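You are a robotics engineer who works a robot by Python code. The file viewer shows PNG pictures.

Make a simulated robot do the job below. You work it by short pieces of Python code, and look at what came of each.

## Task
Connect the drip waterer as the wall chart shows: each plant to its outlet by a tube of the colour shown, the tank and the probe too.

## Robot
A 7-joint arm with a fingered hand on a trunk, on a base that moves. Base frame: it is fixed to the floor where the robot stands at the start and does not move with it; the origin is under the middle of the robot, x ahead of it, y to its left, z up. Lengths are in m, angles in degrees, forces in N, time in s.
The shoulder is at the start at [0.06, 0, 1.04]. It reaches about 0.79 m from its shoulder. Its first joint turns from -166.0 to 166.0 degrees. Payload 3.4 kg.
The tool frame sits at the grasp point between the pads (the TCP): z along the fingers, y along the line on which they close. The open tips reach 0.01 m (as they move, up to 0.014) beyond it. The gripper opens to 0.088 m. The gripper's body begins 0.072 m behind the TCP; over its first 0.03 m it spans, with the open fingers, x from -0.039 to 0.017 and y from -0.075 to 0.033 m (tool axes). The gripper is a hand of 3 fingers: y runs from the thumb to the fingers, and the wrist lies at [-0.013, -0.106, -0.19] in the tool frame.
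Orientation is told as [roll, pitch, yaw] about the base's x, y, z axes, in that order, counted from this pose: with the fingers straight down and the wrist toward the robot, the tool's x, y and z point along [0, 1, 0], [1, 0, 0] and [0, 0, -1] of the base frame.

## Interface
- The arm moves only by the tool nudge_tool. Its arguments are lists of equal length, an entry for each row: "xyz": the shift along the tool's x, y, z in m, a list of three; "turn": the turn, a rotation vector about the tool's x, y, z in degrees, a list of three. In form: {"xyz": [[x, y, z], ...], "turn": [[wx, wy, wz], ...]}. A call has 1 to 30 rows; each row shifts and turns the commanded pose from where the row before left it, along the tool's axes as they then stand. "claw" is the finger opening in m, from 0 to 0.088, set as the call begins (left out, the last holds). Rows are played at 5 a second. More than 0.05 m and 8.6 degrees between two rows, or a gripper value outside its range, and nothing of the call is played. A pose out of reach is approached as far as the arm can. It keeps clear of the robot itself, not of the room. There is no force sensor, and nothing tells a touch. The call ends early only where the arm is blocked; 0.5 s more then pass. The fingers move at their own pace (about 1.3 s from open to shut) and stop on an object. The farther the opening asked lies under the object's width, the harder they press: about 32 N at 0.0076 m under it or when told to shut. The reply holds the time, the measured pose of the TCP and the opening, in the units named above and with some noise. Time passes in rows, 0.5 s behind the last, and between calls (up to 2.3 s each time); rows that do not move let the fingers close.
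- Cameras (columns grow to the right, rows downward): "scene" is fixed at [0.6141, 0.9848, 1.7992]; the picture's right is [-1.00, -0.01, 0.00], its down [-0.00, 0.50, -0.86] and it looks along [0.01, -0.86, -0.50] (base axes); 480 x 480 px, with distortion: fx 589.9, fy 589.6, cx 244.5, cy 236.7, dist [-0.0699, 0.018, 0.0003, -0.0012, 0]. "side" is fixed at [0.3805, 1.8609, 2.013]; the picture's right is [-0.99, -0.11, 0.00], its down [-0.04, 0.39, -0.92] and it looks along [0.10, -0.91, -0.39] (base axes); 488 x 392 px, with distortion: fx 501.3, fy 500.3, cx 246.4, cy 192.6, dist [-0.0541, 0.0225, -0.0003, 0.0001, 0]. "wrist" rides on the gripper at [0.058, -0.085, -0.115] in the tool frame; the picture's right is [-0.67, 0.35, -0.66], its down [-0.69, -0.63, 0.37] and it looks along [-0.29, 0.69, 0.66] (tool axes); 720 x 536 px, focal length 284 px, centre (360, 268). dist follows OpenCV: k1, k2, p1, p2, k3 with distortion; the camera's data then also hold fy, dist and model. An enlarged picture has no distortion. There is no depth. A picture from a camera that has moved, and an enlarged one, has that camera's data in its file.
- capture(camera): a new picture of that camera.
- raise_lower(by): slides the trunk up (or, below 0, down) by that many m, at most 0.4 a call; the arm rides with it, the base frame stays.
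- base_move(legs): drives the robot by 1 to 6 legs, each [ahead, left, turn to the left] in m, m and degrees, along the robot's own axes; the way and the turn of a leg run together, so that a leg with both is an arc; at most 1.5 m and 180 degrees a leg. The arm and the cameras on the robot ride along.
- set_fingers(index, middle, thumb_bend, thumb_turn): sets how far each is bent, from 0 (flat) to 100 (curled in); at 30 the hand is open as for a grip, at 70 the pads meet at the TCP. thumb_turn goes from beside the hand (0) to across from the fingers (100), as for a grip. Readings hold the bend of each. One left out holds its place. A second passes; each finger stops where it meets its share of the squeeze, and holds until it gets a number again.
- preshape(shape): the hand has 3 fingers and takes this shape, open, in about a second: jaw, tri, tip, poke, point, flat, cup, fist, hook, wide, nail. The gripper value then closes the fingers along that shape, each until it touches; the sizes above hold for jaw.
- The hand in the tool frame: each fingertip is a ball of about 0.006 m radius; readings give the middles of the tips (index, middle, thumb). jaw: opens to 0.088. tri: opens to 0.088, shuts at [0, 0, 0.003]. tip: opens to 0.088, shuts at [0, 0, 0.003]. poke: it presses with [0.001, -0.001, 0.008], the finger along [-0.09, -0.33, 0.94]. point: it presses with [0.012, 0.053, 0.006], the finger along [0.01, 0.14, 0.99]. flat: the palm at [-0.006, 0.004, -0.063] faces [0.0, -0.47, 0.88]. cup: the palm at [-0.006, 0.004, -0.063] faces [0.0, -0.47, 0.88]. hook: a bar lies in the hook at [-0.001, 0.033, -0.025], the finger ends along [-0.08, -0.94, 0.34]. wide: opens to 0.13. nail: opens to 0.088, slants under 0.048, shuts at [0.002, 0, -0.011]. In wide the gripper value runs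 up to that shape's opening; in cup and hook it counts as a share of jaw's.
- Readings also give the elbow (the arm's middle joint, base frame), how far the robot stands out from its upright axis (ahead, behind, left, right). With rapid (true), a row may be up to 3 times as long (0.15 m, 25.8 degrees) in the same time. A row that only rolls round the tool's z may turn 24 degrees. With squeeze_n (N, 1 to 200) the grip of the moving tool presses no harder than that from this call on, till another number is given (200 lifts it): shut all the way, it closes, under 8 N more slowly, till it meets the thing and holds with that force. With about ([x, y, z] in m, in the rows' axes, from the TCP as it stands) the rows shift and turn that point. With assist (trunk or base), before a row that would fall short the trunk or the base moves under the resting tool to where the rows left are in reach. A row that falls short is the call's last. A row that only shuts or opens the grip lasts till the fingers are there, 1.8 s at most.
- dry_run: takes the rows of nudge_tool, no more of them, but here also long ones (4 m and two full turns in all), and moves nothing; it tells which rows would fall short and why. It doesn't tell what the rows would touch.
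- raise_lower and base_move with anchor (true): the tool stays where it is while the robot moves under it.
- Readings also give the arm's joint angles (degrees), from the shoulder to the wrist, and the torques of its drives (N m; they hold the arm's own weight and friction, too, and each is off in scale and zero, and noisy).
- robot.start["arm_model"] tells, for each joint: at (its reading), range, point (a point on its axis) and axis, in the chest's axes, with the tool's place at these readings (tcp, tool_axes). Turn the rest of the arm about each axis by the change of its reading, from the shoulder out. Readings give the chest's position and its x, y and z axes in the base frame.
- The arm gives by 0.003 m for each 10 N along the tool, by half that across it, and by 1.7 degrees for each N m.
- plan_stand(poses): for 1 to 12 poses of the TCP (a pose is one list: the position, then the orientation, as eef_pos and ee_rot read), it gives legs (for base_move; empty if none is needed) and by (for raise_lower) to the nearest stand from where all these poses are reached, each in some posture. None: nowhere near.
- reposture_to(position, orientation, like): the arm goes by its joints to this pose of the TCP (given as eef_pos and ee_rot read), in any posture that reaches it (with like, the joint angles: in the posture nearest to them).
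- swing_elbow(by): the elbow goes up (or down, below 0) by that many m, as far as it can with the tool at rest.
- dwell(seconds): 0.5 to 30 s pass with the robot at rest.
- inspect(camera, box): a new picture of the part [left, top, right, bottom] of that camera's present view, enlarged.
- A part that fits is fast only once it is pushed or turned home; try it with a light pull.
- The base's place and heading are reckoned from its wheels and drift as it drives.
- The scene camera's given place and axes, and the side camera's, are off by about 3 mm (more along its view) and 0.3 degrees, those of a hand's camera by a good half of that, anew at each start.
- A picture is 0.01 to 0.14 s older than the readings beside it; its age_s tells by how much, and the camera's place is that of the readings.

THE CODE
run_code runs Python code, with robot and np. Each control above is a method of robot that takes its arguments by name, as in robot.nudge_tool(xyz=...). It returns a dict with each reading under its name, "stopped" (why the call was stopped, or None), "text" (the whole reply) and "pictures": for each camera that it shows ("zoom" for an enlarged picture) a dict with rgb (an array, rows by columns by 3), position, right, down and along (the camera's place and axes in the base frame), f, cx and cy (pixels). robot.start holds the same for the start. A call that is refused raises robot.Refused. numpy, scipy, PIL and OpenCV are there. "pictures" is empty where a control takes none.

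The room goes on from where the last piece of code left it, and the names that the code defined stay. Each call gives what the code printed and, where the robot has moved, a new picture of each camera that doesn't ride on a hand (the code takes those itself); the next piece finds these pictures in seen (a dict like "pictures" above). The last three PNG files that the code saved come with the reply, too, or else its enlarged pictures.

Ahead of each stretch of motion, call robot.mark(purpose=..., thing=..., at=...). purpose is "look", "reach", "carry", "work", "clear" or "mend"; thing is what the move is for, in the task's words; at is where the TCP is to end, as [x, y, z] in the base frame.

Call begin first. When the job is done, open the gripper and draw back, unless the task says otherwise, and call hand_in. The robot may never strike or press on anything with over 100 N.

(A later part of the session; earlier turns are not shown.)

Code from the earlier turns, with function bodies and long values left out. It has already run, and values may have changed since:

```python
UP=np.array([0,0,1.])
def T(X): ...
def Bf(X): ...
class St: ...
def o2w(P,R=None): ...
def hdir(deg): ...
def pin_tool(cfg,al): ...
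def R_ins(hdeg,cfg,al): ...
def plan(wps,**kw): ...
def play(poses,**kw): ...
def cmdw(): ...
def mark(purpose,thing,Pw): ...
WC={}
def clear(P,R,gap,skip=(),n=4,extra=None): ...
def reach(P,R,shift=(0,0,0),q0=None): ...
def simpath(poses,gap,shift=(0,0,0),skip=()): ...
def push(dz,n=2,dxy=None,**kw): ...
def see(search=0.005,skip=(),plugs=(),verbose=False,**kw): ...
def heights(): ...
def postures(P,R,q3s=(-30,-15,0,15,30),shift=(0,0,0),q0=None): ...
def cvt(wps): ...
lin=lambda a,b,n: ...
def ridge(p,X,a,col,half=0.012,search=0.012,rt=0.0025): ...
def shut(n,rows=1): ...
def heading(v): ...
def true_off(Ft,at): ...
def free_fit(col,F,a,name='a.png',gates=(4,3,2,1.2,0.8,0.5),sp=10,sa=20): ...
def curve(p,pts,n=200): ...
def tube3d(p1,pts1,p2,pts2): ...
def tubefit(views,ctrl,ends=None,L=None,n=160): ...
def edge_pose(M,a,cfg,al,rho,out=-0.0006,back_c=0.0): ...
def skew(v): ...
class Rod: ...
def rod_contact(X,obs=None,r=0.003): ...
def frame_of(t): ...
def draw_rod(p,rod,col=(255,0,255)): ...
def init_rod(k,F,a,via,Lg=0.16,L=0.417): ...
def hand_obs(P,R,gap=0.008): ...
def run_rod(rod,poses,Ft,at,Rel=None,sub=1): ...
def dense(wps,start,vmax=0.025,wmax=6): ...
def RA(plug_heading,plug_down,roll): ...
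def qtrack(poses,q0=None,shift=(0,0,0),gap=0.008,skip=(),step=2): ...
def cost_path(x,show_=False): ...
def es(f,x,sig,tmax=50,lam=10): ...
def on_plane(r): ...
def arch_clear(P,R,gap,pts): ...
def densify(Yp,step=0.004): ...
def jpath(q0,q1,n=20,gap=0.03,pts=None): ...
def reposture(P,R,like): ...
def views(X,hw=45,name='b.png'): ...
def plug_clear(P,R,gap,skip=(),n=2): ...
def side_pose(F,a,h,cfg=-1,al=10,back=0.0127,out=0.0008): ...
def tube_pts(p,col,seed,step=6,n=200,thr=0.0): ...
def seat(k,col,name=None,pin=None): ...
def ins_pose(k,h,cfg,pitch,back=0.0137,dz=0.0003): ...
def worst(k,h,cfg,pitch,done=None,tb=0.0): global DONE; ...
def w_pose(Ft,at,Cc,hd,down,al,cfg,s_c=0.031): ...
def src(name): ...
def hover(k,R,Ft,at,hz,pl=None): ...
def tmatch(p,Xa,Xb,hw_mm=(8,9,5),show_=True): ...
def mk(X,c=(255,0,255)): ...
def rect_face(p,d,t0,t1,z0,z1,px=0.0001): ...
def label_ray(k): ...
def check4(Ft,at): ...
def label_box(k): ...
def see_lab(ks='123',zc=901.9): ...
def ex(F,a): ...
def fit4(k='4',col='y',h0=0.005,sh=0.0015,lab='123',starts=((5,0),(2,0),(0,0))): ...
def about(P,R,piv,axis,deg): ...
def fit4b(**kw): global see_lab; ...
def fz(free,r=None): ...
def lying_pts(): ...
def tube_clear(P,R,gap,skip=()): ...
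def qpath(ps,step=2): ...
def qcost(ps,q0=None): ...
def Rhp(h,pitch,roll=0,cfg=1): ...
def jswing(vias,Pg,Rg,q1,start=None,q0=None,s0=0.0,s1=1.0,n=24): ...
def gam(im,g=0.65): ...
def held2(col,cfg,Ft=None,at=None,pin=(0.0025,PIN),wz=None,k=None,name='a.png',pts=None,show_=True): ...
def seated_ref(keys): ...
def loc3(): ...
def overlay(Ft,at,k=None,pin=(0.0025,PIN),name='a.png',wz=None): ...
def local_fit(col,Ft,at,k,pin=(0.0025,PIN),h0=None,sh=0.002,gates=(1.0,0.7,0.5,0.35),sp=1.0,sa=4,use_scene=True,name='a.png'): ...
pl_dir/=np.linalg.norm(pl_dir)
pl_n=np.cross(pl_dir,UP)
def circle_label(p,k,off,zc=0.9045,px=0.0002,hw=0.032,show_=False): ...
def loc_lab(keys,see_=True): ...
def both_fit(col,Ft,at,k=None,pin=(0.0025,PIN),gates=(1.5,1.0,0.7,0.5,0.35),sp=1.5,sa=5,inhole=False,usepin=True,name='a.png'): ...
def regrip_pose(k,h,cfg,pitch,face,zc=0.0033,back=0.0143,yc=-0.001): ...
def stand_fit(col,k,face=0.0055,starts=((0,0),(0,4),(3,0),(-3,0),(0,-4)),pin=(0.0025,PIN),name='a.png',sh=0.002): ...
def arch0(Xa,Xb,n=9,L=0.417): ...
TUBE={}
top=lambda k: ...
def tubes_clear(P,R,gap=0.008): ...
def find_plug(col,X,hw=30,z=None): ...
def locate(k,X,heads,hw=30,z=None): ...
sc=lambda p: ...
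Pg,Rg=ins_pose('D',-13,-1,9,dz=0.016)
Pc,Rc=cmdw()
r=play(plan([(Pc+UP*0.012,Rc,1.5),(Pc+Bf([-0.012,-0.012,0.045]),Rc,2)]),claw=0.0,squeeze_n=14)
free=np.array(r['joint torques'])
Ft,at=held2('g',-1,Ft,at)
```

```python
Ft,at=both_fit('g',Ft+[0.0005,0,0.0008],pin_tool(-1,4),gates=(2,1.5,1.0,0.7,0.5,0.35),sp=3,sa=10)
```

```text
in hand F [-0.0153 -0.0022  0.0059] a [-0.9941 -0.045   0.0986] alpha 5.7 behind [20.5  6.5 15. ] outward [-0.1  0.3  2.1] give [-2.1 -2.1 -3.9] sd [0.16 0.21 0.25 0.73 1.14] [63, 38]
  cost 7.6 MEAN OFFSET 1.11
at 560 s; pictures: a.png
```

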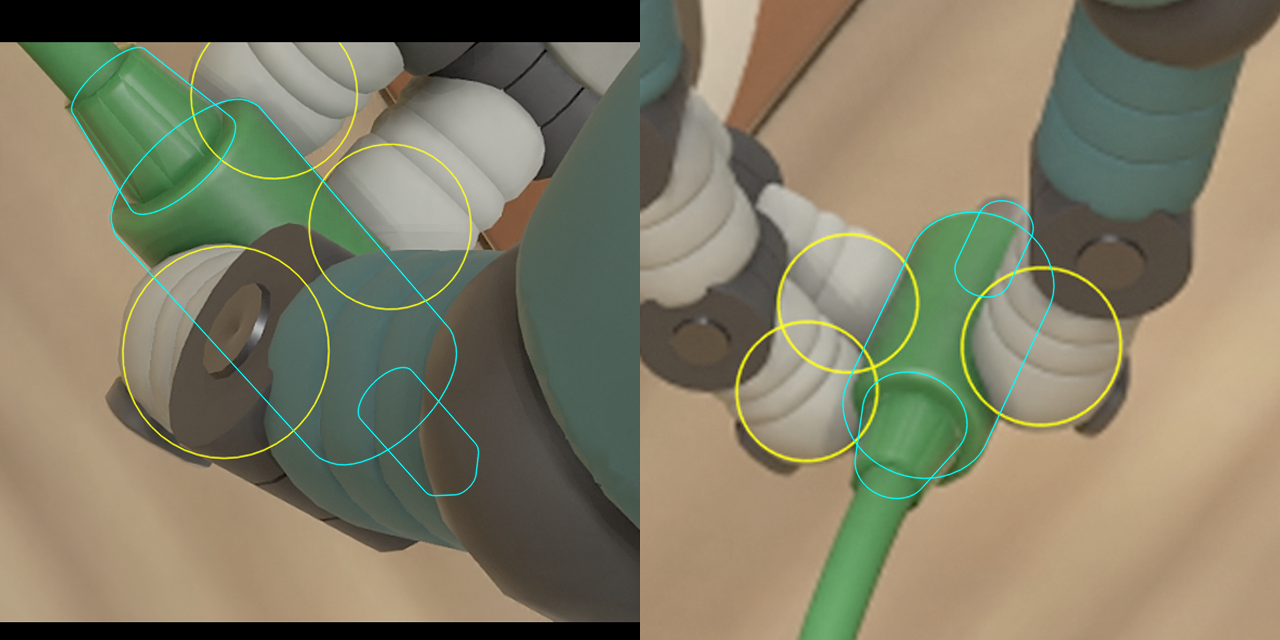

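```python
def press_pose(E0,a,n,Ft,at,al,depth,re=0.002):
    cfg=np.sign(at[0]); a1=np.array([cfg*np.cos(np.radians(al)),at[1],np.sin(np.radians(al))]); a1/=np.linalg.norm(a1)
    e=np.cross(a1,[0,1,0.]); e/=np.linalg.norm(e); e*=np.sign(e[2])
    R=np.c_[a,-n,np.cross(a,-n)]@np.c_[a1,e,np.cross(a1,e)].T
    return E0+n*(re+0.0065-depth)-R@(Ft-0.012*at),R
def nrm(hd,rho): return hdir(hd)*np.sin(np.radians(rho))+UP*np.cos(np.radians(rho))
print(np.round(T(pl_dir),4),np.round(T(pl_n),4))
for tt in(-0.03,-0.05,-0.07):
  for rho in(25,30,35):
    E0=Bf([0.9625,tt,0.928]); n_=nrm(180,rho); P,R=press_pose(E0,-pl_dir,n_,Ft,at,7,0.002)
    print(tt,rho,clear(P,R,0.008,n=5),tubes_clear(P,R),reach(P,R))
```

```text
[ 0.0014  1.     -0.    ] [ 1.     -0.0014  0.    ]
-0.03 25 [('ttip-ledge', 2.5), ('itip-ledge', 3.3), ('mtip-ledge', 4.7), ('thumb-ledge', 11.3), ('index-ledge', 12.5)] [('g3', 'index', np.float64(12.5)), ('y2', 'flange', np.float64(193.5)), ('y1', 'palm', np.float64(104.8))] (np.float64(0.512), [-1, 50, -5, 68, 33, -1, -37], 0.0)
-0.03 30 [('ttip-ledge', 2.6), ('itip-ledge', 3.9), ('mtip-ledge', 5.3), ('thumb-ledge', 11.5), ('index-ledge', 13.4)] [('g3', 'index', np.float64(16.6)), ('y2', 'flange', np.float64(196.2)), ('y1', 'palm', np.float64(107.4))] (np.float64(0.5), [9, 50, 11, 73, 28, -12, -43], 0.0)
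-0.03 35 [('ttip-ledge', 2.8), ('itip-ledge', 4.5), ('mtip-ledge', 5.8), ('thumb-ledge', 11.6), ('index-ledge', 14.0)] [('g3', 'index', np.float64(19.8)), ('y2', 'flange', np.float64(199.2)), ('y1', 'palm', np.float64(110.5))] (np.float64(0.49), [17, 52, 23, 77, 20, -21, -43], 0.0)
-0.05 25 [('ttip-ledge', 2.5), ('itip-ledge', 3.3), ('mtip-ledge', 4.7), ('thumb-ledge', 11.3), ('index-ledge', 12.5)] [('g3', 'index', np.float64(21.2)), ('y2', 'flange', np.float64(174.2)), ('y1', 'palm', np.float64(86.2))] (np.float64(0.513), [4, 50, 0, 68, 34, -1, -42], 0.0)
-0.05 30 [('ttip-ledge', 2.6), ('itip-ledge', 3.9), ('mtip-ledge', 5.3), ('thumb-ledge', 11.5), ('index-ledge', 13.4)] [('g3', 'index', np.float64(26.3)), ('y2', 'flange', np.float64(177.0)), ('y1', 'palm', np.float64(89.2))] (np.float64(0.501), [15, 51, 17, 73, 28, -12, -47], 0.0001)
-0.05 35 [('ttip-ledge', 2.8), ('itip-ledge', 4.5), ('mtip-ledge', 5.8), ('thumb-ledge', 11.6), ('index-ledge', 14.0)] [('g3', 'index', np.float64(31.9)), ('y2', 'flange', np.float64(180.3)), ('y1', 'palm', np.float64(92.8))] (np.float64(0.491), [23, 53, 29, 77, 18, -20, -46], 0.0001)
-0.07 25 [('ttip-ledge', 2.5), ('itip-ledge', 3.3), ('mtip-ledge', 4.7), ('thumb-ledge', 11.3), ('index-ledge', 12.5)] [('g3', 'palm', np.float64(31.0)), ('y2', 'flange', np.float64(154.9)), ('y1', 'palm', np.float64(68.2))] (np.float64(0.515), [9, 51, 5, 67, 34, 0, -47], 0.0)
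-0.07 30 [('ttip-ledge', 2.6), ('itip-ledge', 3.9), ('mtip-ledge', 5.3), ('thumb-ledge', 11.5), ('index-ledge', 13.4)] [('g3', 'index', np.float64(36.0)), ('y2', 'flange', np.float64(158.0)), ('y1', 'palm', np.float64(71.8))] (np.float64(0.503), [21, 52, 23, 72, 27, -11, -52], 0.0)
-0.07 35 [('ttip-ledge', 2.8), ('itip-ledge', 4.5), ('mtip-ledge', 5.8), ('thumb-ledge', 11.6), ('index-ledge', 14.0)] [('g3', 'index', np.float64(40.5)), ('y2', 'palm', np.float64(161.4)), ('y1', 'mid', np.float64(75.2))] (np.float64(0.493), [29, 55, 34, 76, 16, -20, -50], 0.0)
at 560 s; pictures: none, as the robot has not moved
```

```python
E0=Bf([0.9625,-0.07,0.928]); n_=nrm(180,32); P1,R1=press_pose(E0,-pl_dir,n_,Ft,at,7,-0.004)
for q in postures(P1,R1,q3s=(-30,-15,0,15,30))[:8]: print(np.round(q))
print(src('cvt'))
Pc,Rc=cmdw()
ps=plan([(P1+n_*0.012,R1,3),(P1,R1,1.5)])
print(qcost(ps),simpath(ps,0.008))
```

```text
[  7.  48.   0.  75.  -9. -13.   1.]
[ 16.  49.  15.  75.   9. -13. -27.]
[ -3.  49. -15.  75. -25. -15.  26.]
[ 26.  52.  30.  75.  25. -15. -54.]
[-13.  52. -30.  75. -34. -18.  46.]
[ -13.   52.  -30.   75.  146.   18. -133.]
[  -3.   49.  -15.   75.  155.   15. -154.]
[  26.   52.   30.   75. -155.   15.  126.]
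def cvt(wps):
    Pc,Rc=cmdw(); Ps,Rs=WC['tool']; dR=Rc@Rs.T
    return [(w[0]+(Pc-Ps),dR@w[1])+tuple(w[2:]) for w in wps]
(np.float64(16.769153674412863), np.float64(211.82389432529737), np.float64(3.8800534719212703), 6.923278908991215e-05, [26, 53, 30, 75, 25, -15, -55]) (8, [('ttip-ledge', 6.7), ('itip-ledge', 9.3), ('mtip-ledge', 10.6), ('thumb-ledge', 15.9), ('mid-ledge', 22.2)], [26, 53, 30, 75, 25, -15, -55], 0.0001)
at 560 s; pictures: none, as the robot has not moved
```

```python
q1=[16,49,15,75,9,-13,-27]
wp=jswing([(0.75,P1+n_*0.012)],P1,R1,q1,s0=0.0,s1=0.8,n=8)
wp=[(w[0],w[1],0.8) for w in wp]
ps=plan(cvt(wp)); print(qcost(ps),simpath(ps,0.008))
mark('work','green tube plug: seat it deeper in the fingers against the ledge edge',P1)
r=play(ps); free=np.array(r['joint torques'])
loc_lab('BC')
Ft,at=both_fit('g',Ft,at,gates=(2,1.5,1.0,0.7,0.5,0.35),sp=3,sa=10)
Pw,Rw=WC['tool']; M=Pw+Rw@(Ft-0.012*at); print('M-E0',np.round(T(M-E0)*1000,1),'along n',(M-E0)@n_*1000-8.5)
```

```text
(np.float64(14.757978305499684), np.float64(199.7856214982207), np.float64(3.6972224508621054), 9.314016191782892e-05, [25, 52, 28, 75, 24, -14, -53]) (8, [('ttip-ledge', 6.4), ('itip-ledge', 10.0), ('mtip-ledge', 11.3), ('thumb-ledge', 15.7), ('mid-ledge', 21.7)], [25, 52, 28, 75, 24, -14, -53], 0.0001)
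t 562.5 stopped None TCP(dtz) [ 0.9567 -0.0694  0.943 ] off cmd mm [ 1.3 -1.6 -0.7] deg [-0.   0.1  0.1] gap 0.0058
  q [23.7, 51.9, 26.7, 74.2, 22.9, -13.8, -50.4] tq [0.43, -11.55, 2.58, -6.43, -0.15, -0.57, 0.12] elbow [ 0.4847 -0.0806  1.1791] tips [[0.0046, 0.0092, 0.004], [-0.0093, 0.0085, 0.005], [-0.0002, -0.0106, 0.0023]] [66.0, 67.0, 67.0, 100.0]
loc ['D', 'E'] cost 0.1 tool-reading mm [-0.8  0.4 -0.3] tool-cmd [ 0.6 -1.1 -1. ] sd [0.64 1.2  0.55] rot [ 0.   -0.   -0.05]
 label B [ -1.12 904.77  20.32  75.  ]
 label C [ -0.47 904.73  20.26  84.  ]
 shift [-0.9   1.6   0.24] tool-cmd [-0.3  0.4 -0.8] [('ttip-ledge', 6.5), ('itip-ledge', 9.2)]
in hand F [-0.0155 -0.0015  0.0069] a [-0.998  -0.036   0.0517] alpha 3.0 behind [20.6  6.7 15.2] outward [1.9 1.6 3.8] give [-2.4 -2.6 -2.9] sd [0.12 0.2  0.09 0.37 0.65] [50, 44]
  cost 5.9 MEAN OFFSET 2.79
M-E0 [-5.1 -1.7  9.5] along n 2.3003750561020784
at 563 s; pictures: scene, side, a.png
```

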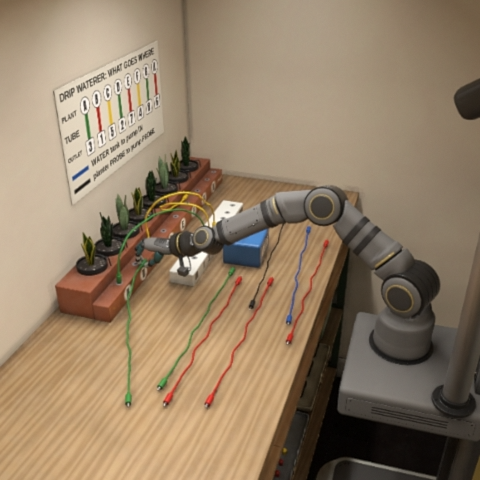

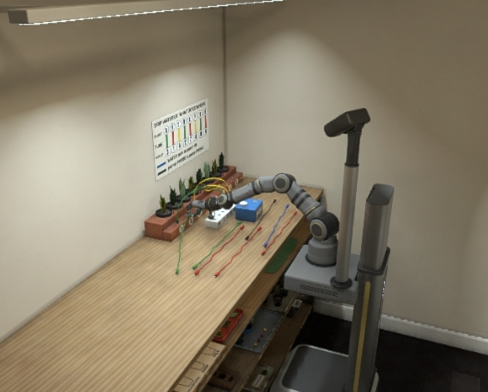

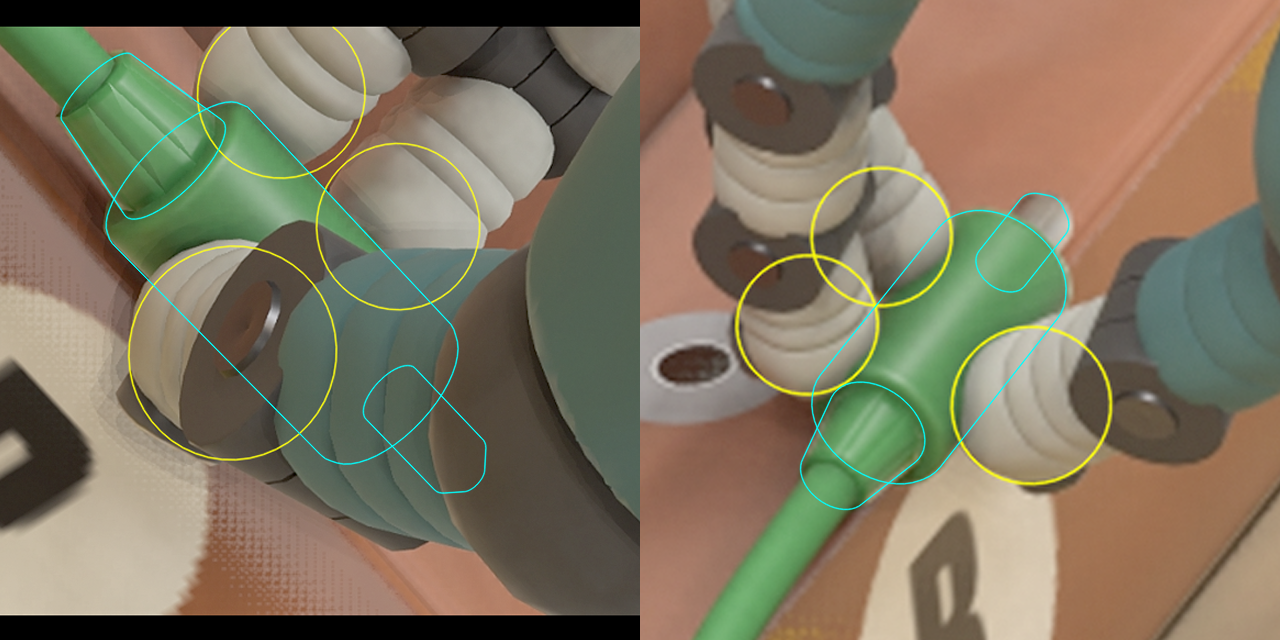

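```python
Pc,Rc=cmdw()
r=play(plan([(Pc-n_*0.003,Rc,1)]),claw=0.0,squeeze_n=9); print(fz(free))
r=play(plan([(Pc-n_*0.0068,Rc,2)])); print(fz(free))
loc_lab('BC')
Ft2,at2=held2('g',-1,Ft-[0,0,0.002],at,name='b.png')
Ft,at=both_fit('g',Ft2,at2,gates=(2,1.5,1.0,0.7,0.5,0.35),sp=3,sa=10)
Pw,Rw=WC['tool']; M=Pw+Rw@(Ft-0.012*at); print('M-E0',np.round(T(M-E0)*1000,1),'along n',(M-E0)@n_*1000-8.5)
```

```text
t 563.9 stopped None TCP(dtz) [ 0.9569 -0.0676  0.9418] off cmd mm [-0.1  0.2  0.6] deg [-0.2  0.1 -0. ] gap 0.0048
  q [23.3, 52.3, 26.4, 73.7, 22.9, -13.8, -50.4] tq [-0.55, -10.24, 2.3, -5.84, -0.02, -0.13, 0.08] elbow [ 0.4852 -0.0764  1.1766] tips [[0.006, 0.0085, 0.0033], [-0.0097, 0.0084, 0.0029], [0.0, -0.0111, 0.0033]] [67.0, 67.0, 68.0, 100.0]
[-0.3 -0.8  2.3]
t 564.9 stopped None TCP(dtz) [ 0.9576 -0.0671  0.9406] off cmd mm [-1.4  0.7  2.6] deg [-0.1 -0.1 -0.1] gap 0.0047
  q [23.2, 52.8, 26.4, 73.2, 22.7, -13.9, -50.4] tq [-0.94, -7.92, 2.12, -3.62, 0.02, 0.66, 0.06] elbow [ 0.4825 -0.0773  1.1755] tips [[0.006, 0.0085, 0.0033], [-0.0097, 0.0084, 0.0029], [-0.001, -0.0114, 0.0031]] [67.0, 67.0, 68.0, 100.0]
[ 3.  -1.8  5.3]
loc ['D', 'E'] cost 0.2 tool-reading mm [-0.2 -0.8 -0. ] tool-cmd [-1.6 -0.1  2.6] sd [0.63 1.21 0.54] rot [ 0.01 -0.01  0.04]
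 label B [ -0.85 904.67  20.33  72.  ]
 label C [ -0.34 904.66  20.29  85.  ]
 shift [-0.74  1.27  0.22] tool-cmd [-2.4  1.2  2.8] [('ttip-ledge', 4.3), ('itip-ledge', 7.1)]
in hand F [-0.0151 -0.0023  0.0061] a [-0.9928 -0.0012  0.1199] alpha 6.9 behind [21.3  5.8 14.4] outward [0.2 2.5 1.3] give [-1.7 -1.5 -4.1] sd [0.47 0.34 0.18 0.66 3.68] [66]
  cost 2.2 MEAN OFFSET 1.33
in hand F [-0.0155 -0.0011  0.0075] a [-0.9916  0.0103  0.1287] alpha 7.4 behind [21.7  6.2 15. ] outward [1.4 3.8 2.5] give [-2.5 -2.2 -2.9] sd [0.11 0.17 0.08 0.32 0.64] [53, 39]
  cost 4.8 MEAN OFFSET 2.51
M-E0 [-3.9 -1.   7.6] along n 0.03041898290158862
at 565 s; pictures: scene, side, b.png, a.png
```

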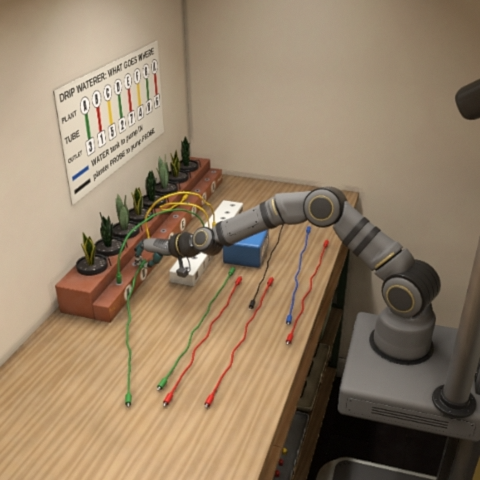

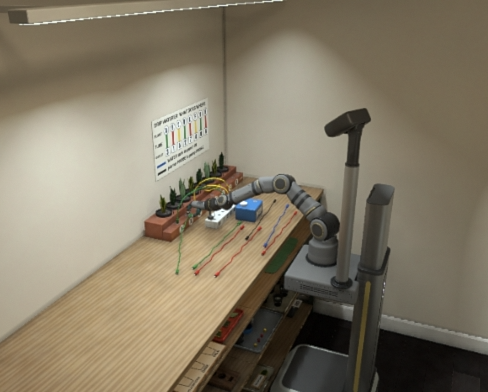

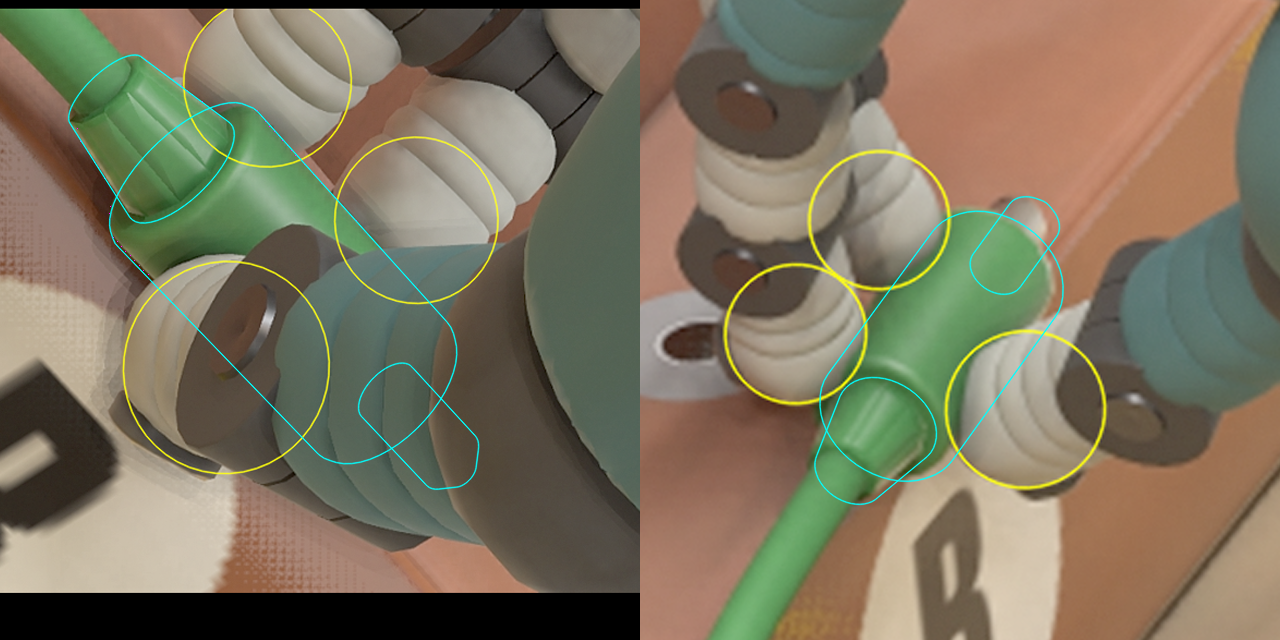

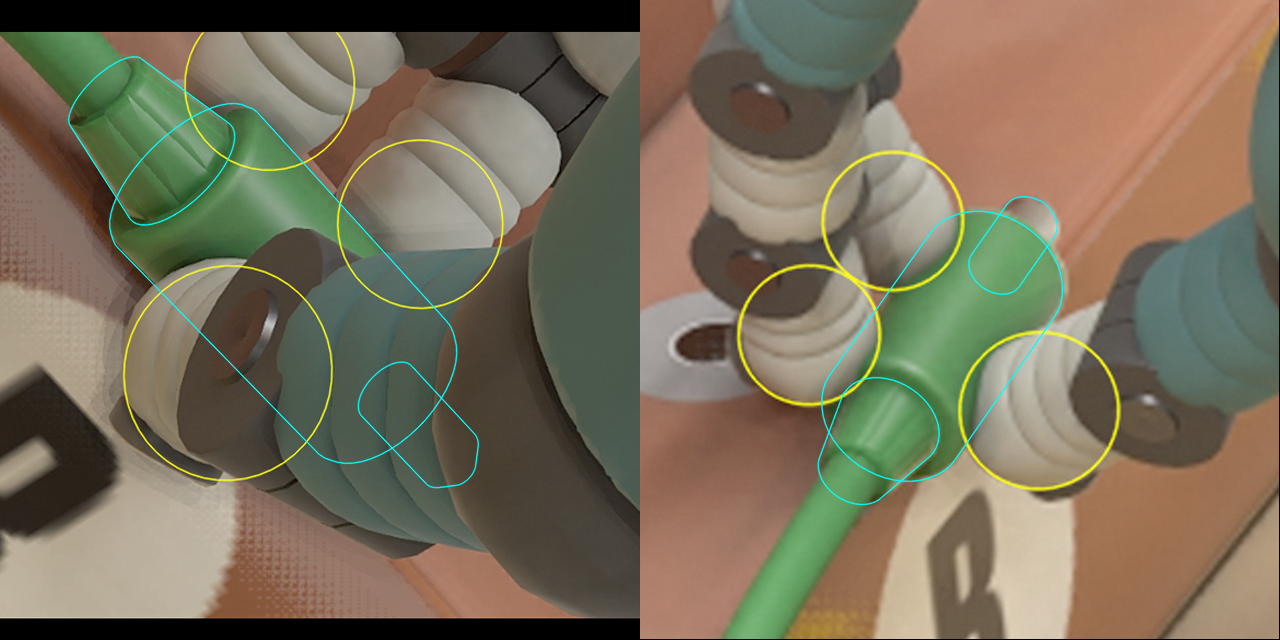

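```python
Ft,at=Ft2,at2
r=shut(5,rows=2); print(fz(free))
loc_lab('BC')
Ft,at=held2('g',-1,Ft-[0,0,0.001],at,name='b.png')
Pw,Rw=WC['tool']; M=Pw+Rw@(Ft-0.012*at); print('M-E0',np.round(T(M-E0)*1000,1),'along n',(M-E0)@n_*1000-8.5)
```

```text
t 565.9 stopped None TCP(dtz) [ 0.9579 -0.0671  0.9403] off cmd mm [-1.1  0.7  2.3] deg [-0.1 -0.1 -0.1] gap 0.0057
  q [23.1, 52.9, 26.4, 73.1, 22.8, -13.9, -50.4] tq [-0.74, -8.67, 2.4, -3.24, 0.02, 0.63, 0.1] elbow [ 0.4853 -0.0775  1.1745] tips [[0.0056, 0.0101, 0.0045], [-0.009, 0.0094, 0.0041], [-0.001, -0.0114, 0.0031]] [65.0, 66.0, 67.0, 100.0]
[ 5.7 -2.   3.6]
loc ['D', 'E'] cost 0.2 tool-reading mm [-0.3 -0.8 -0.1] tool-cmd [-1.3 -0.1  2.2] sd [0.63 1.21 0.54] rot [ 0.01 -0.01  0.04]
 label B [ -0.8  904.67  20.35  71.  ]
 label C [ -0.29 904.66  20.29  86.  ]
 shift [-0.72  1.19  0.2 ] tool-cmd [-2.1  1.1  2.4] [('ttip-ledge', 3.9), ('itip-ledge', 6.6)]
in hand F [-0.0153 -0.0023  0.0052] a [-0.996  -0.0397  0.0798] alpha 4.6 behind [21.4  6.8 14. ] outward [-0.9  0.6  1. ] give [-0.9 -1.1 -3.6] sd [0.42 0.31 0.17 0.71 3.51] [72]
  cost 2.5 MEAN OFFSET 0.43
M-E0 [-4.9 -0.6  8.2] along n 1.0753254889839905
at 566 s; pictures: scene, side, b.png
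```

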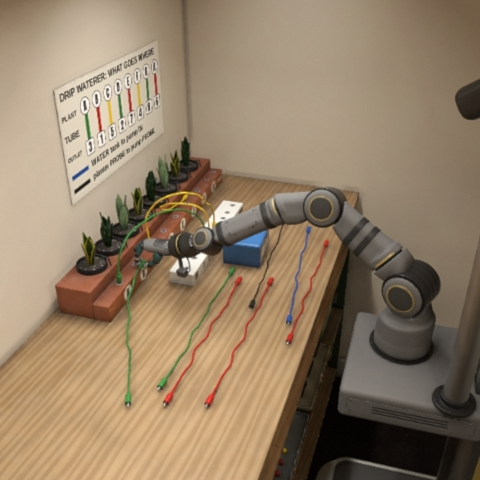

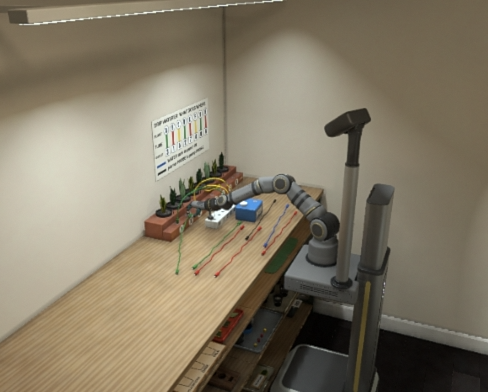

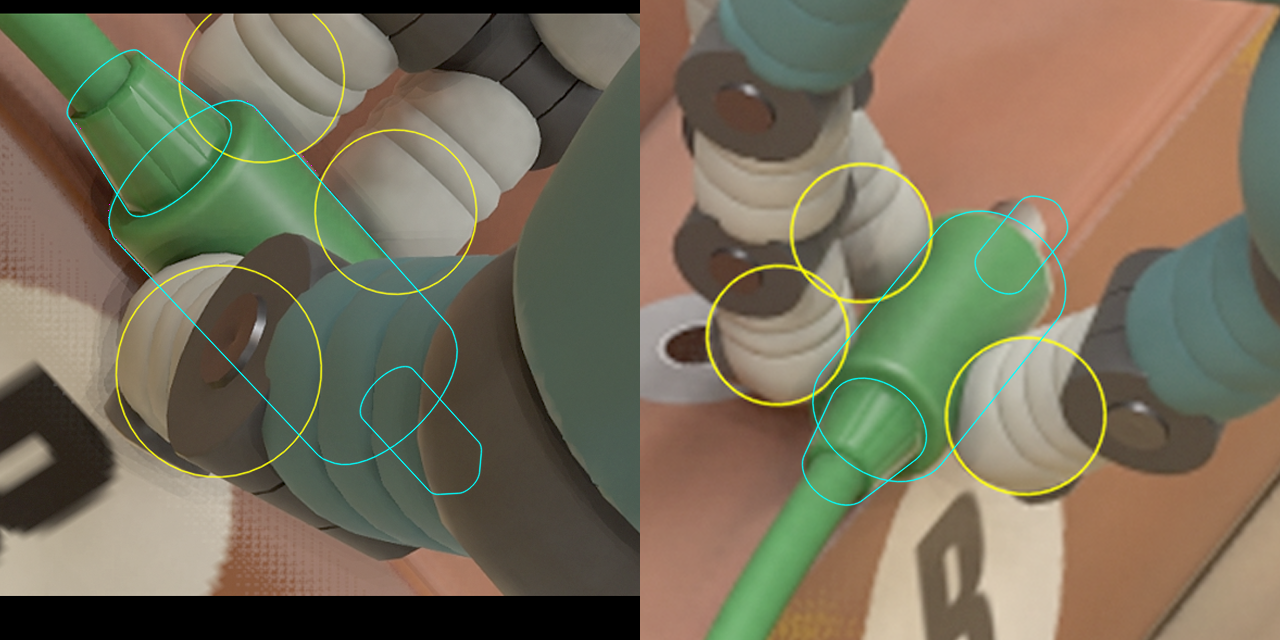

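```python
Pc,Rc=cmdw()
r=play(plan([(Pc-n_*0.0022,Rc,1)])); print(fz(free))
loc_lab('BC')
Ft,at=held2('g',-1,Ft-[0,0,0.001],at,name='b.png')
Pw,Rw=WC['tool']; M=Pw+Rw@(Ft-0.012*at); print('Mt',np.round((Ft-0.012*at)*1000,1),'M-E0',np.round(T(M-E0)*1000,1),'along n',(M-E0)@n_*1000-8.5)
```

```text
t 566.9 stopped None TCP(dtz) [ 0.9588 -0.0679  0.9412] off cmd mm [-1.4 -0.1  5.1] deg [-0.1 -0.1 -0.1] gap 0.0066
  q [23.1, 53.2, 26.4, 72.7, 22.6, -13.9, -50.4] tq [-1.02, -7.65, 1.9, -2.8, 0.08, 0.74, 0.08] elbow [ 0.4836 -0.078   1.1759] tips [[0.0056, 0.0101, 0.0045], [-0.009, 0.0094, 0.0041], [0.0001, -0.0102, 0.0014]] [65.0, 66.0, 66.0, 100.0]
[ 3.5 -1.8  5.7]
loc ['D'] cost 0.3 tool-reading mm [-0.  -0.7 -1.2] tool-cmd [-1.4 -0.8  3.9] sd [0.68 1.44 0.67] rot [ 0.05 -0.01  0.04]
 label B [ -1.05 904.97  20.3   71.  ]
 label C [ -0.34 904.83  20.26  85.  ]
 shift [-0.96  1.57  0.12] tool-cmd [-2.4  0.7  4. ] [('ttip-ledge', 3.0), ('itip-ledge', 6.4)]
in hand F [-0.0151 -0.002   0.0055] a [-0.994  -0.0487  0.0974] alpha 5.6 behind [21.3  6.8 15.1] outward [-1.   0.8  2.6] give [-1.3 -1.3 -4. ] sd [0.41 0.29 0.17 0.74 3.41] [67]
  cost 2.3 MEAN OFFSET 1.22
Mt [-3.2 -1.5  4.3] M-E0 [-3.7 -0.9  8.1] along n 0.3472789816350179
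at 567 s; pictures: scene, side, b.png
```

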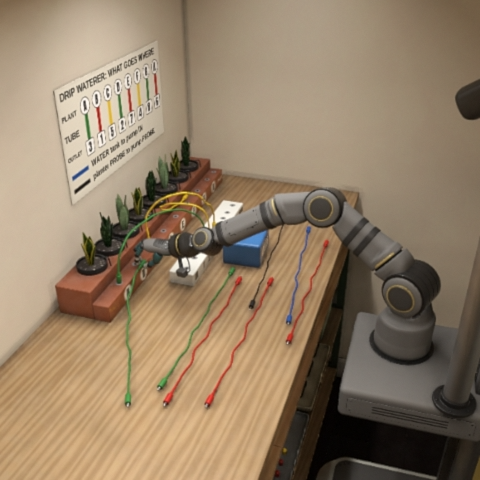

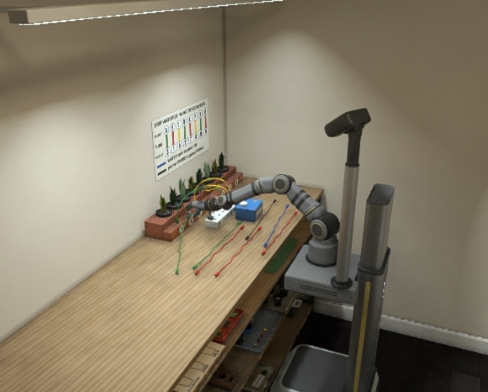

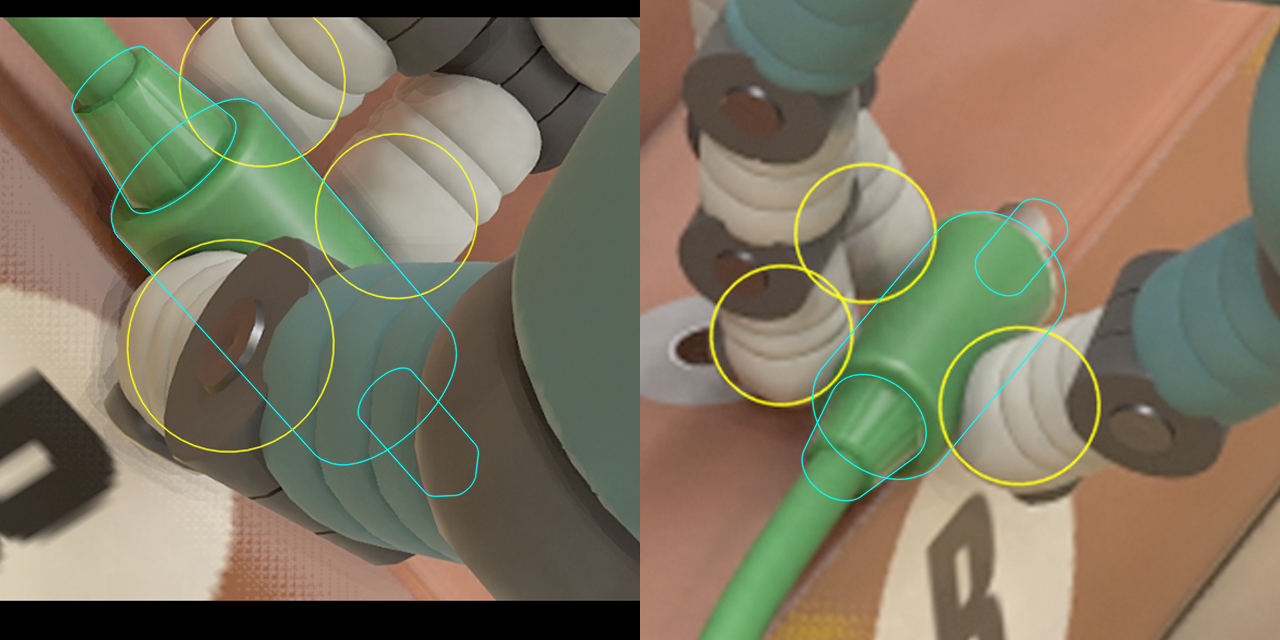

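```python
r=shut(3,rows=2); print(fz(free))
loc_lab('BC')
Ft,at=held2('g',-1,Ft-[0,0,0.001],at,name='b.png')
Pw,Rw=WC['tool']; M=Pw+Rw@(Ft-0.012*at); print('Mt',np.round((Ft-0.012*at)*1000,1),'M-E0',np.round(T(M-E0)*1000,1),'along n',(M-E0)@n_*1000-8.5)
```

```text
t 567.8 stopped None TCP(dtz) [ 0.9609 -0.068   0.9388] off cmd mm [ 0.7 -0.2  2.7] deg [-0.1 -0.1 -0.1] gap 0.006
  q [23.0, 53.4, 26.3, 72.5, 22.6, -13.9, -50.5] tq [-0.5, -8.5, 2.27, -3.54, -0.01, 0.57, 0.08] elbow [ 0.4853 -0.0774  1.1748] tips [[0.0056, 0.0101, 0.0045], [-0.0095, 0.0098, 0.003], [-0.0001, -0.0105, 0.0022]] [65.0, 66.0, 67.0, 100.0]
[ 4.8 -1.6  3.9]
loc ['D', 'E'] cost 0.0 tool-reading mm [-1.4  0.  -0.4] tool-cmd [-0.7 -0.2  2.2] sd [0.62 1.22 0.54] rot [ 0.03 -0.01 -0.02]
 label B [ -0.86 904.69  20.36  68.  ]
 label C [ -0.4  904.67  20.31  87.  ]
 shift [-0.62  1.19  0.13] tool-cmd [-1.3  1.   2.4] [('ttip-ledge', 1.8), ('itip-ledge', 4.7)]
in hand F [-0.0155 -0.0015  0.0043] a [-0.9913 -0.0268  0.1287] alpha 7.4 behind [21.2  6.4 15.3] outward [-2.9  0.5  0.1] give [-1.1 -1.3 -3.9] sd [0.43 0.31 0.17 0.56 3.08] [64]
  cost 1.6 MEAN OFFSET -0.56
Mt [-3.6 -1.2  2.7] M-E0 [-3.3 -0.8  8. ] along n 0.05009039022136186
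at 568 s; pictures: scene, side, b.png
```

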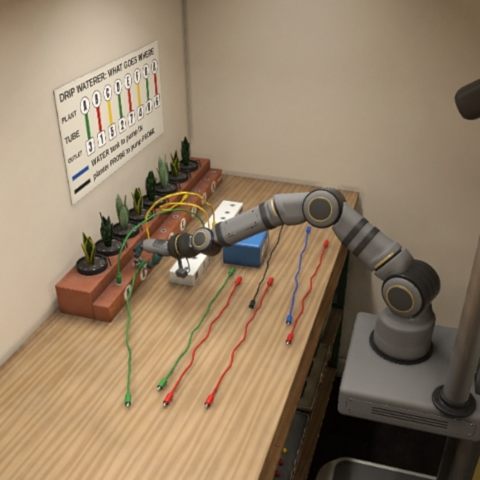

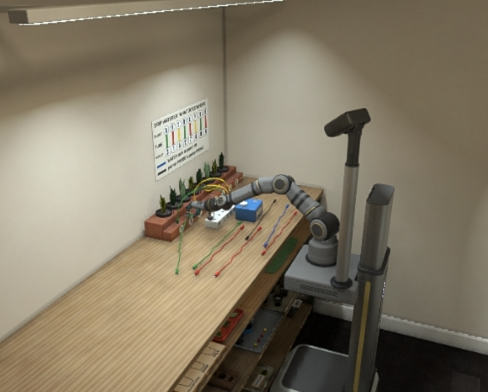

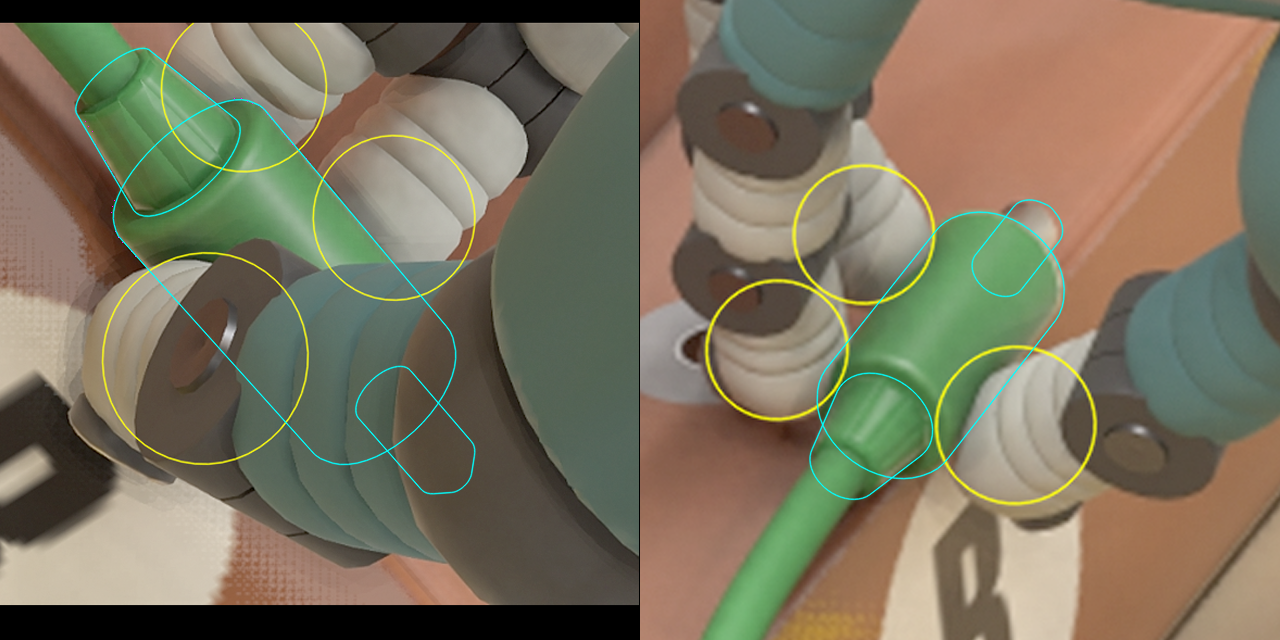

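```python
r=shut(15); 
def chk(ps,gap=0.008,skip=()):
    tb={}
    for Po,Ro in ps:
        P,R=o2w(Po,Ro)
        for k,nm,v in tubes_clear(P,R,gap):
            if v<tb.get(k,('',999))[1]: tb[k]=(nm,float(v))
    print('qcost',qcost(ps)); print('sim',simpath(ps,gap,skip=skip)); print('tubes',tb)
loc_lab('BC')
Ft,at=held2('g',-1,Ft,at,name='b.png'); print('Mt',np.round((Ft-0.012*at)*1000,1))
Rg=R_ins(-13,-1,9); Pg=hover('D',Rg,Ft,at,0.010)
print(T(Pg),[np.round(q) for q in postures(Pg,Rg)[:4]])
print(clear(Pg,Rg,0.008),tubes_clear(Pg,Rg))
for k,Y in TUBE.items(): print(k,np.round(T(Y[::max(1,len(Y)//12)]),3).tolist())
```

```text
t 568.3 stopped None TCP(dtz) [ 0.9609 -0.0682  0.9377] off cmd mm [ 0.7 -0.4  1.6] deg [-0.2  0.  -0. ] gap 0.0062
  q [23.0, 53.5, 26.3, 72.4, 22.6, -13.9, -50.5] tq [-0.37, -9.06, 2.19, -3.87, 0.03, 0.37, 0.15] elbow [ 0.4867 -0.0783  1.1723] tips [[0.0056, 0.0101, 0.0045], [-0.0086, 0.0106, 0.0039], [0.001, -0.0096, 0.002]] [66.0, 66.0, 67.0, 100.0]
loc ['D'] cost 0.0 tool-reading mm [-0.6 -0.2 -0.3] tool-cmd [ 0.1 -0.6  1.3] sd [0.67 1.45 0.67] rot [-0.02  0.   -0.01]
 label B [ -1.31 904.83  20.31  68.  ]
 label C [ -0.54 904.78  20.23  84.  ]
 shift [-1.    1.82  0.23] tool-cmd [-0.9  1.2  1.5] [('ttip-ledge', 1.4), ('itip-ledge', 3.9)]
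in hand F [-0.0157 -0.0003  0.0047] a [-0.9831  0.0094  0.1828] alpha 10.5 behind [20.9  7.1 17. ] outward [-3.7 -0.5 -0.4] give [-1.3 -1.6 -4.1] sd [0.43 0.32 0.17 0.48 2.93] [58]
  cost 2.0 MEAN OFFSET -1.27
Mt [-3.9 -0.4  2.5]
[ 0.9798 -0.2614  0.9658] [array([ 22.,  78.,  30.,  39.,  49., -48.,  17.]), array([ 17.,  76.,  15.,  39.,  60., -45.,  20.]), array([ 12.,  75.,   0.,  39.,  72., -41.,  23.]), array([  6.,  76., -15.,  39.,  85., -36.,  24.])]
[('ttip-box', 12.9), ('ttip-pots', 13.8), ('flange-pump', 16.3), ('wrist-pump', 16.7)] [('g3', 'cam', np.float64(8.8)), ('y2', 'itip', np.float64(23.2)), ('y1', 'cam', np.float64(40.5))]
g3 [[0.845, -0.243, 0.951], [0.85, -0.248, 0.985], [0.862, -0.237, 1.014], [0.877, -0.217, 1.036], [0.892, -0.19, 1.051], [0.906, -0.161, 1.062], [0.919, -0.131, 1.068], [0.933, -0.1, 1.069], [0.948, -0.07, 1.063], [0.963, -0.042, 1.051], [0.974, -0.017, 1.03], [0.98, 0.002, 1.001], [0.981, 0.017, 0.969]]
y2 [[0.845, -0.282, 0.95], [0.852, -0.29, 0.983], [0.864, -0.28, 1.011], [0.884, -0.264, 1.029], [0.914, -0.251, 1.036], [0.946, -0.252, 1.031], [0.973, -0.266, 1.016], [0.996, -0.284, 0.996], [1.008, -0.307, 0.976], [1.008, -0.336, 0.958], [1.002, -0.368, 0.949], [0.995, -0.401, 0.945], [0.994, -0.435, 0.942]]
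y1 [[0.844, -0.323, 0.951], [0.846, -0.321, 0.99], [0.849, -0.3, 1.017], [0.851, -0.273, 1.04], [0.851, -0.248, 1.065], [0.86, -0.224, 1.087], [0.88, -0.198, 1.097], [0.907, -0.177, 1.096], [0.934, -0.16, 1.083], [0.956, -0.149, 1.061], [0.972, -0.149, 1.033], [0.98, -0.158, 1.001], [0.983, -0.166, 0.969]]
at 568 s; pictures: scene, side, b.png
```

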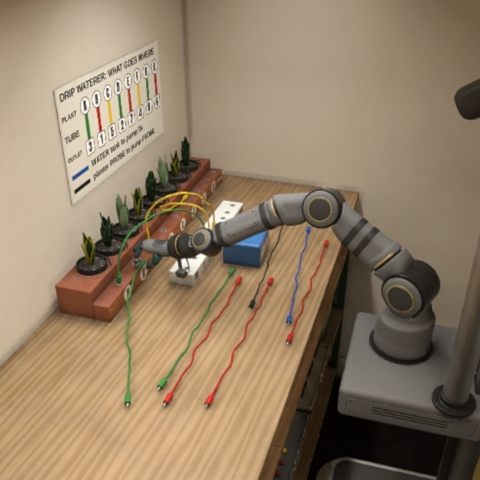

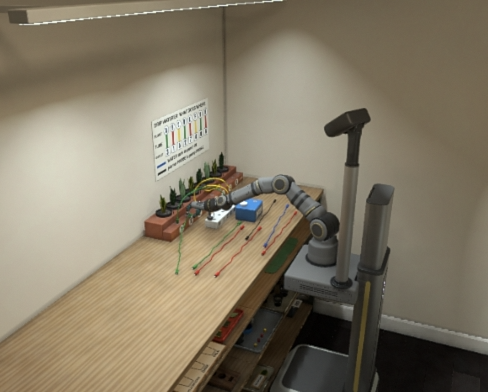

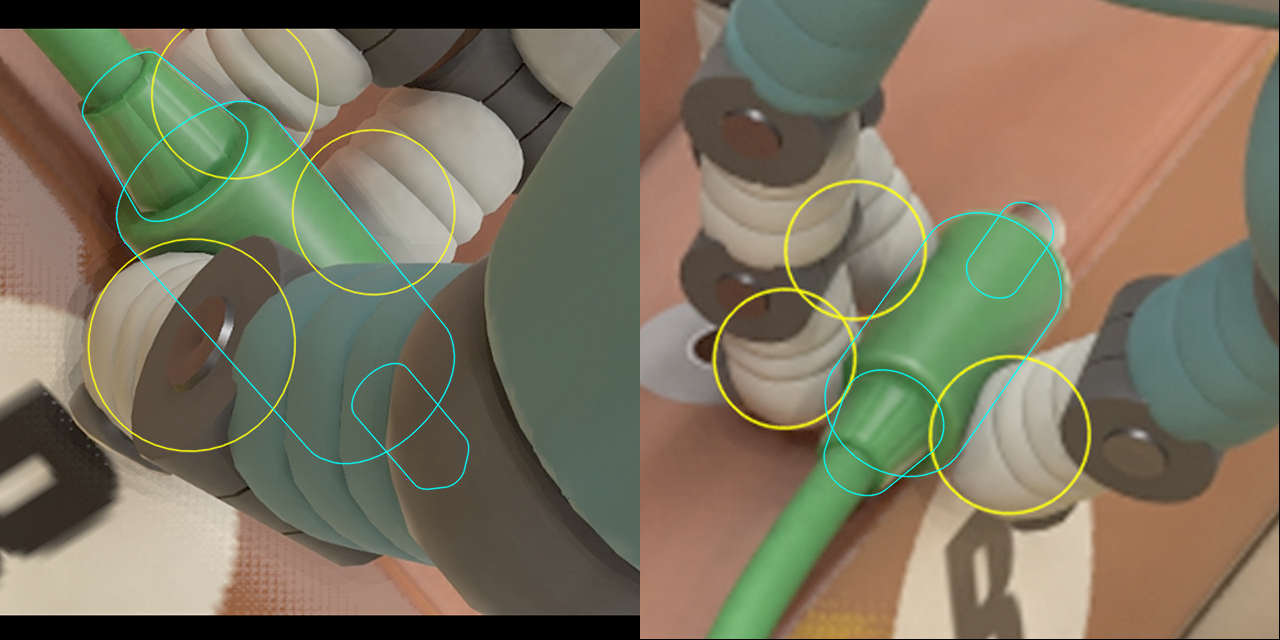

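```python
Pw,Rw=WC['tool']; q1=[12,75,0,39,72,-41,23]
for vias,s1 in [([(0.08,Pw+n_*0.015),(0.45,Bf([.86,-.10,.975])),(0.62,Bf([.86,-.15,.972])),(0.78,Bf([.91,-.195,.970]))],0.6),
             ([(0.08,Pw+n_*0.015),(0.45,Bf([.87,-.11,.972])),(0.62,Bf([.87,-.16,.968])),(0.78,Bf([.92,-.21,.966]))],0.6),
             ([(0.08,Pw+n_*0.015),(0.45,Bf([.89,-.11,.970])),(0.62,Bf([.89,-.16,.966])),(0.78,Bf([.93,-.21,.966]))],0.6),
             ([(0.08,Pw+n_*0.015),(0.45,Bf([.91,-.10,.968])),(0.62,Bf([.91,-.16,.964])),(0.78,Bf([.93,-.21,.964]))],0.6)]:
    wp=jswing(vias,Pg,Rg,q1,s0=0.05,s1=s1,n=20); ps=plan(cvt([(w[0],w[1],0.7) for w in wp])); chk(ps[2:]); print()
```

```text
qcost (np.float64(15.02371793191827), np.float64(454.78556287556273), np.float64(13.9), 6.541860191214322e-05, [23, 79, 33, 37, 47, -48, 16])
sim (24, [('palm-plug3', 10.1), ('palm-tube3', 10.5), ('mid-tube3', 10.8), ('mid-plug3', 11.0), ('ttip-box', 11.9)], [23, 79, 33, 37, 47, -48, 16], 0.0001)
tubes {'g3': ('cam', 8.7), 'y2': ('itip', 23.5), 'y1': ('cam', 40.5)}

qcost (np.float64(13.29620453235956), np.float64(436.10044280949757), np.float64(13.9), 7.440017130784869e-05, [23, 79, 33, 38, 46, -49, 15])
sim (24, [('palm-plug3', 6.3), ('palm-tube3', 7.1), ('mid-plug3', 7.4), ('mid-tube3', 8.8), ('index-tube3', 9.7)], [23, 79, 33, 38, 46, -49, 15], 0.0001)
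tubes {'g3': ('cam', 8.7), 'y2': ('itip', 23.5), 'y1': ('cam', 40.5)}

qcost (np.float64(12.044132440169278), np.float64(402.4382502068474), np.float64(13.9), 6.344848576523825e-05, [23, 79, 34, 38, 45, -49, 15])
sim (23, [('palm-plug3', 10.0), ('palm-tube3', 11.2), ('mid-plug3', 11.8), ('ttip-box', 11.9), ('ttip-pots', 12.9)], [23, 79, 34, 38, 45, -49, 15], 0.0001)
tubes {'g3': ('cam', 8.7), 'y2': ('itip', 23.5), 'y1': ('cam', 40.5)}

qcost (np.float64(12.03828573240488), np.float64(372.5108399887388), np.float64(13.9), 6.376726653169209e-05, [23, 79, 35, 38, 45, -49, 15])
sim (23, [('palm-plug3', 9.6), ('palm-tube3', 11.3), ('mid-plug3', 11.4), ('ttip-box', 11.9), ('ttip-pots', 12.9)], [23, 79, 35, 38, 45, -49, 15], 0.0001)
tubes {'g3': ('cam', 8.7), 'y2': ('itip', 23.5), 'y1': ('cam', 40.5)}
at 568 s; pictures: none, as the robot has not moved
```

```python
vias=[(0.08,Pw+n_*0.015),(0.45,Bf([.89,-.11,.970])),(0.62,Bf([.89,-.16,.966])),(0.78,Bf([.93,-.21,.966]))]
wp=jswing(vias,Pg,Rg,q1,s0=0.05,s1=0.6,n=20)
i=[j for j,w in enumerate(wp) if abs(T(w[0])[1]+0.16)<1e-4][0]
mark('carry','green tube plug to plant D',Pg)
Pc,Rc=cmdw(); WC['tool']=(Pc+Bf([-0.0003,0.0004,-0.0008]),Rc)
ps=plan(cvt([(w[0],w[1],0.75) for w in wp[:i+1]])); chk(ps[2:])
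r=play(ps); free=np.array(r['joint torques'])
see()
Ft,at=held2('g',-1,Ft,at,name='b.png'); print('Mt',np.round((Ft-0.012*at)*1000,1))
```

```text
qcost (np.float64(9.04052934777672), np.float64(275.9252852432684), np.float64(13.9), 3.219070177905847e-05, [28, 57, 37, 87, 44, -73, 34])
sim (17, [('ttip-ledge', 17.4), ('mtip-ledge', 19.3), ('itip-ledge', 19.5), ('thumb-ledge', 26.4), ('palm-pump', 28.2)], [28, 57, 37, 87, 44, -73, 34], 0.0)
tubes {'g3': ('index', 32.5), 'y2': ('mid', 81.6), 'y1': ('mid', 51.3)}
t 572.7 stopped None TCP(dtz) [ 0.8919 -0.1604  0.9654] off cmd mm [ 1.6  0.  -1.4] deg [ 0.  -0.1 -0.2] gap 0.0051
  q [27.6, 57.1, 36.6, 86.6, 44.3, -72.8, 34.3] tq [-0.03, -10.83, 3.21, -5.45, -0.41, -0.65, -0.01] elbow [ 0.4851 -0.0932  1.1642] tips [[0.0057, 0.009, 0.0037], [-0.0101, 0.0093, 0.0043], [-0.0011, -0.01, 0.0026]] [67.0, 66.0, 67.0, 100.0]
loc ['IN'] cost 0.6 tool-reading mm [-2.1  0.5 -2.1] tool-cmd [-0.5  0.6 -3.5] sd [0.38 0.7  1.31] rot [-0.01  0.02  0.03]
in hand F [-0.0162 -0.0015  0.0053] a [-0.9655 -0.0245  0.2593] alpha 15.0 behind [21.8  6.4 15.1] outward [-4.2 -0.6 -1.3] give [-1.7 -1.9 -4.3] sd [0.18 0.5  0.29 1.66 2.43] [56]
  cost 6.2 MEAN OFFSET -1.86
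Mt [-4.6 -1.2  2.2]
at 573 s; pictures: scene, side, b.png
```

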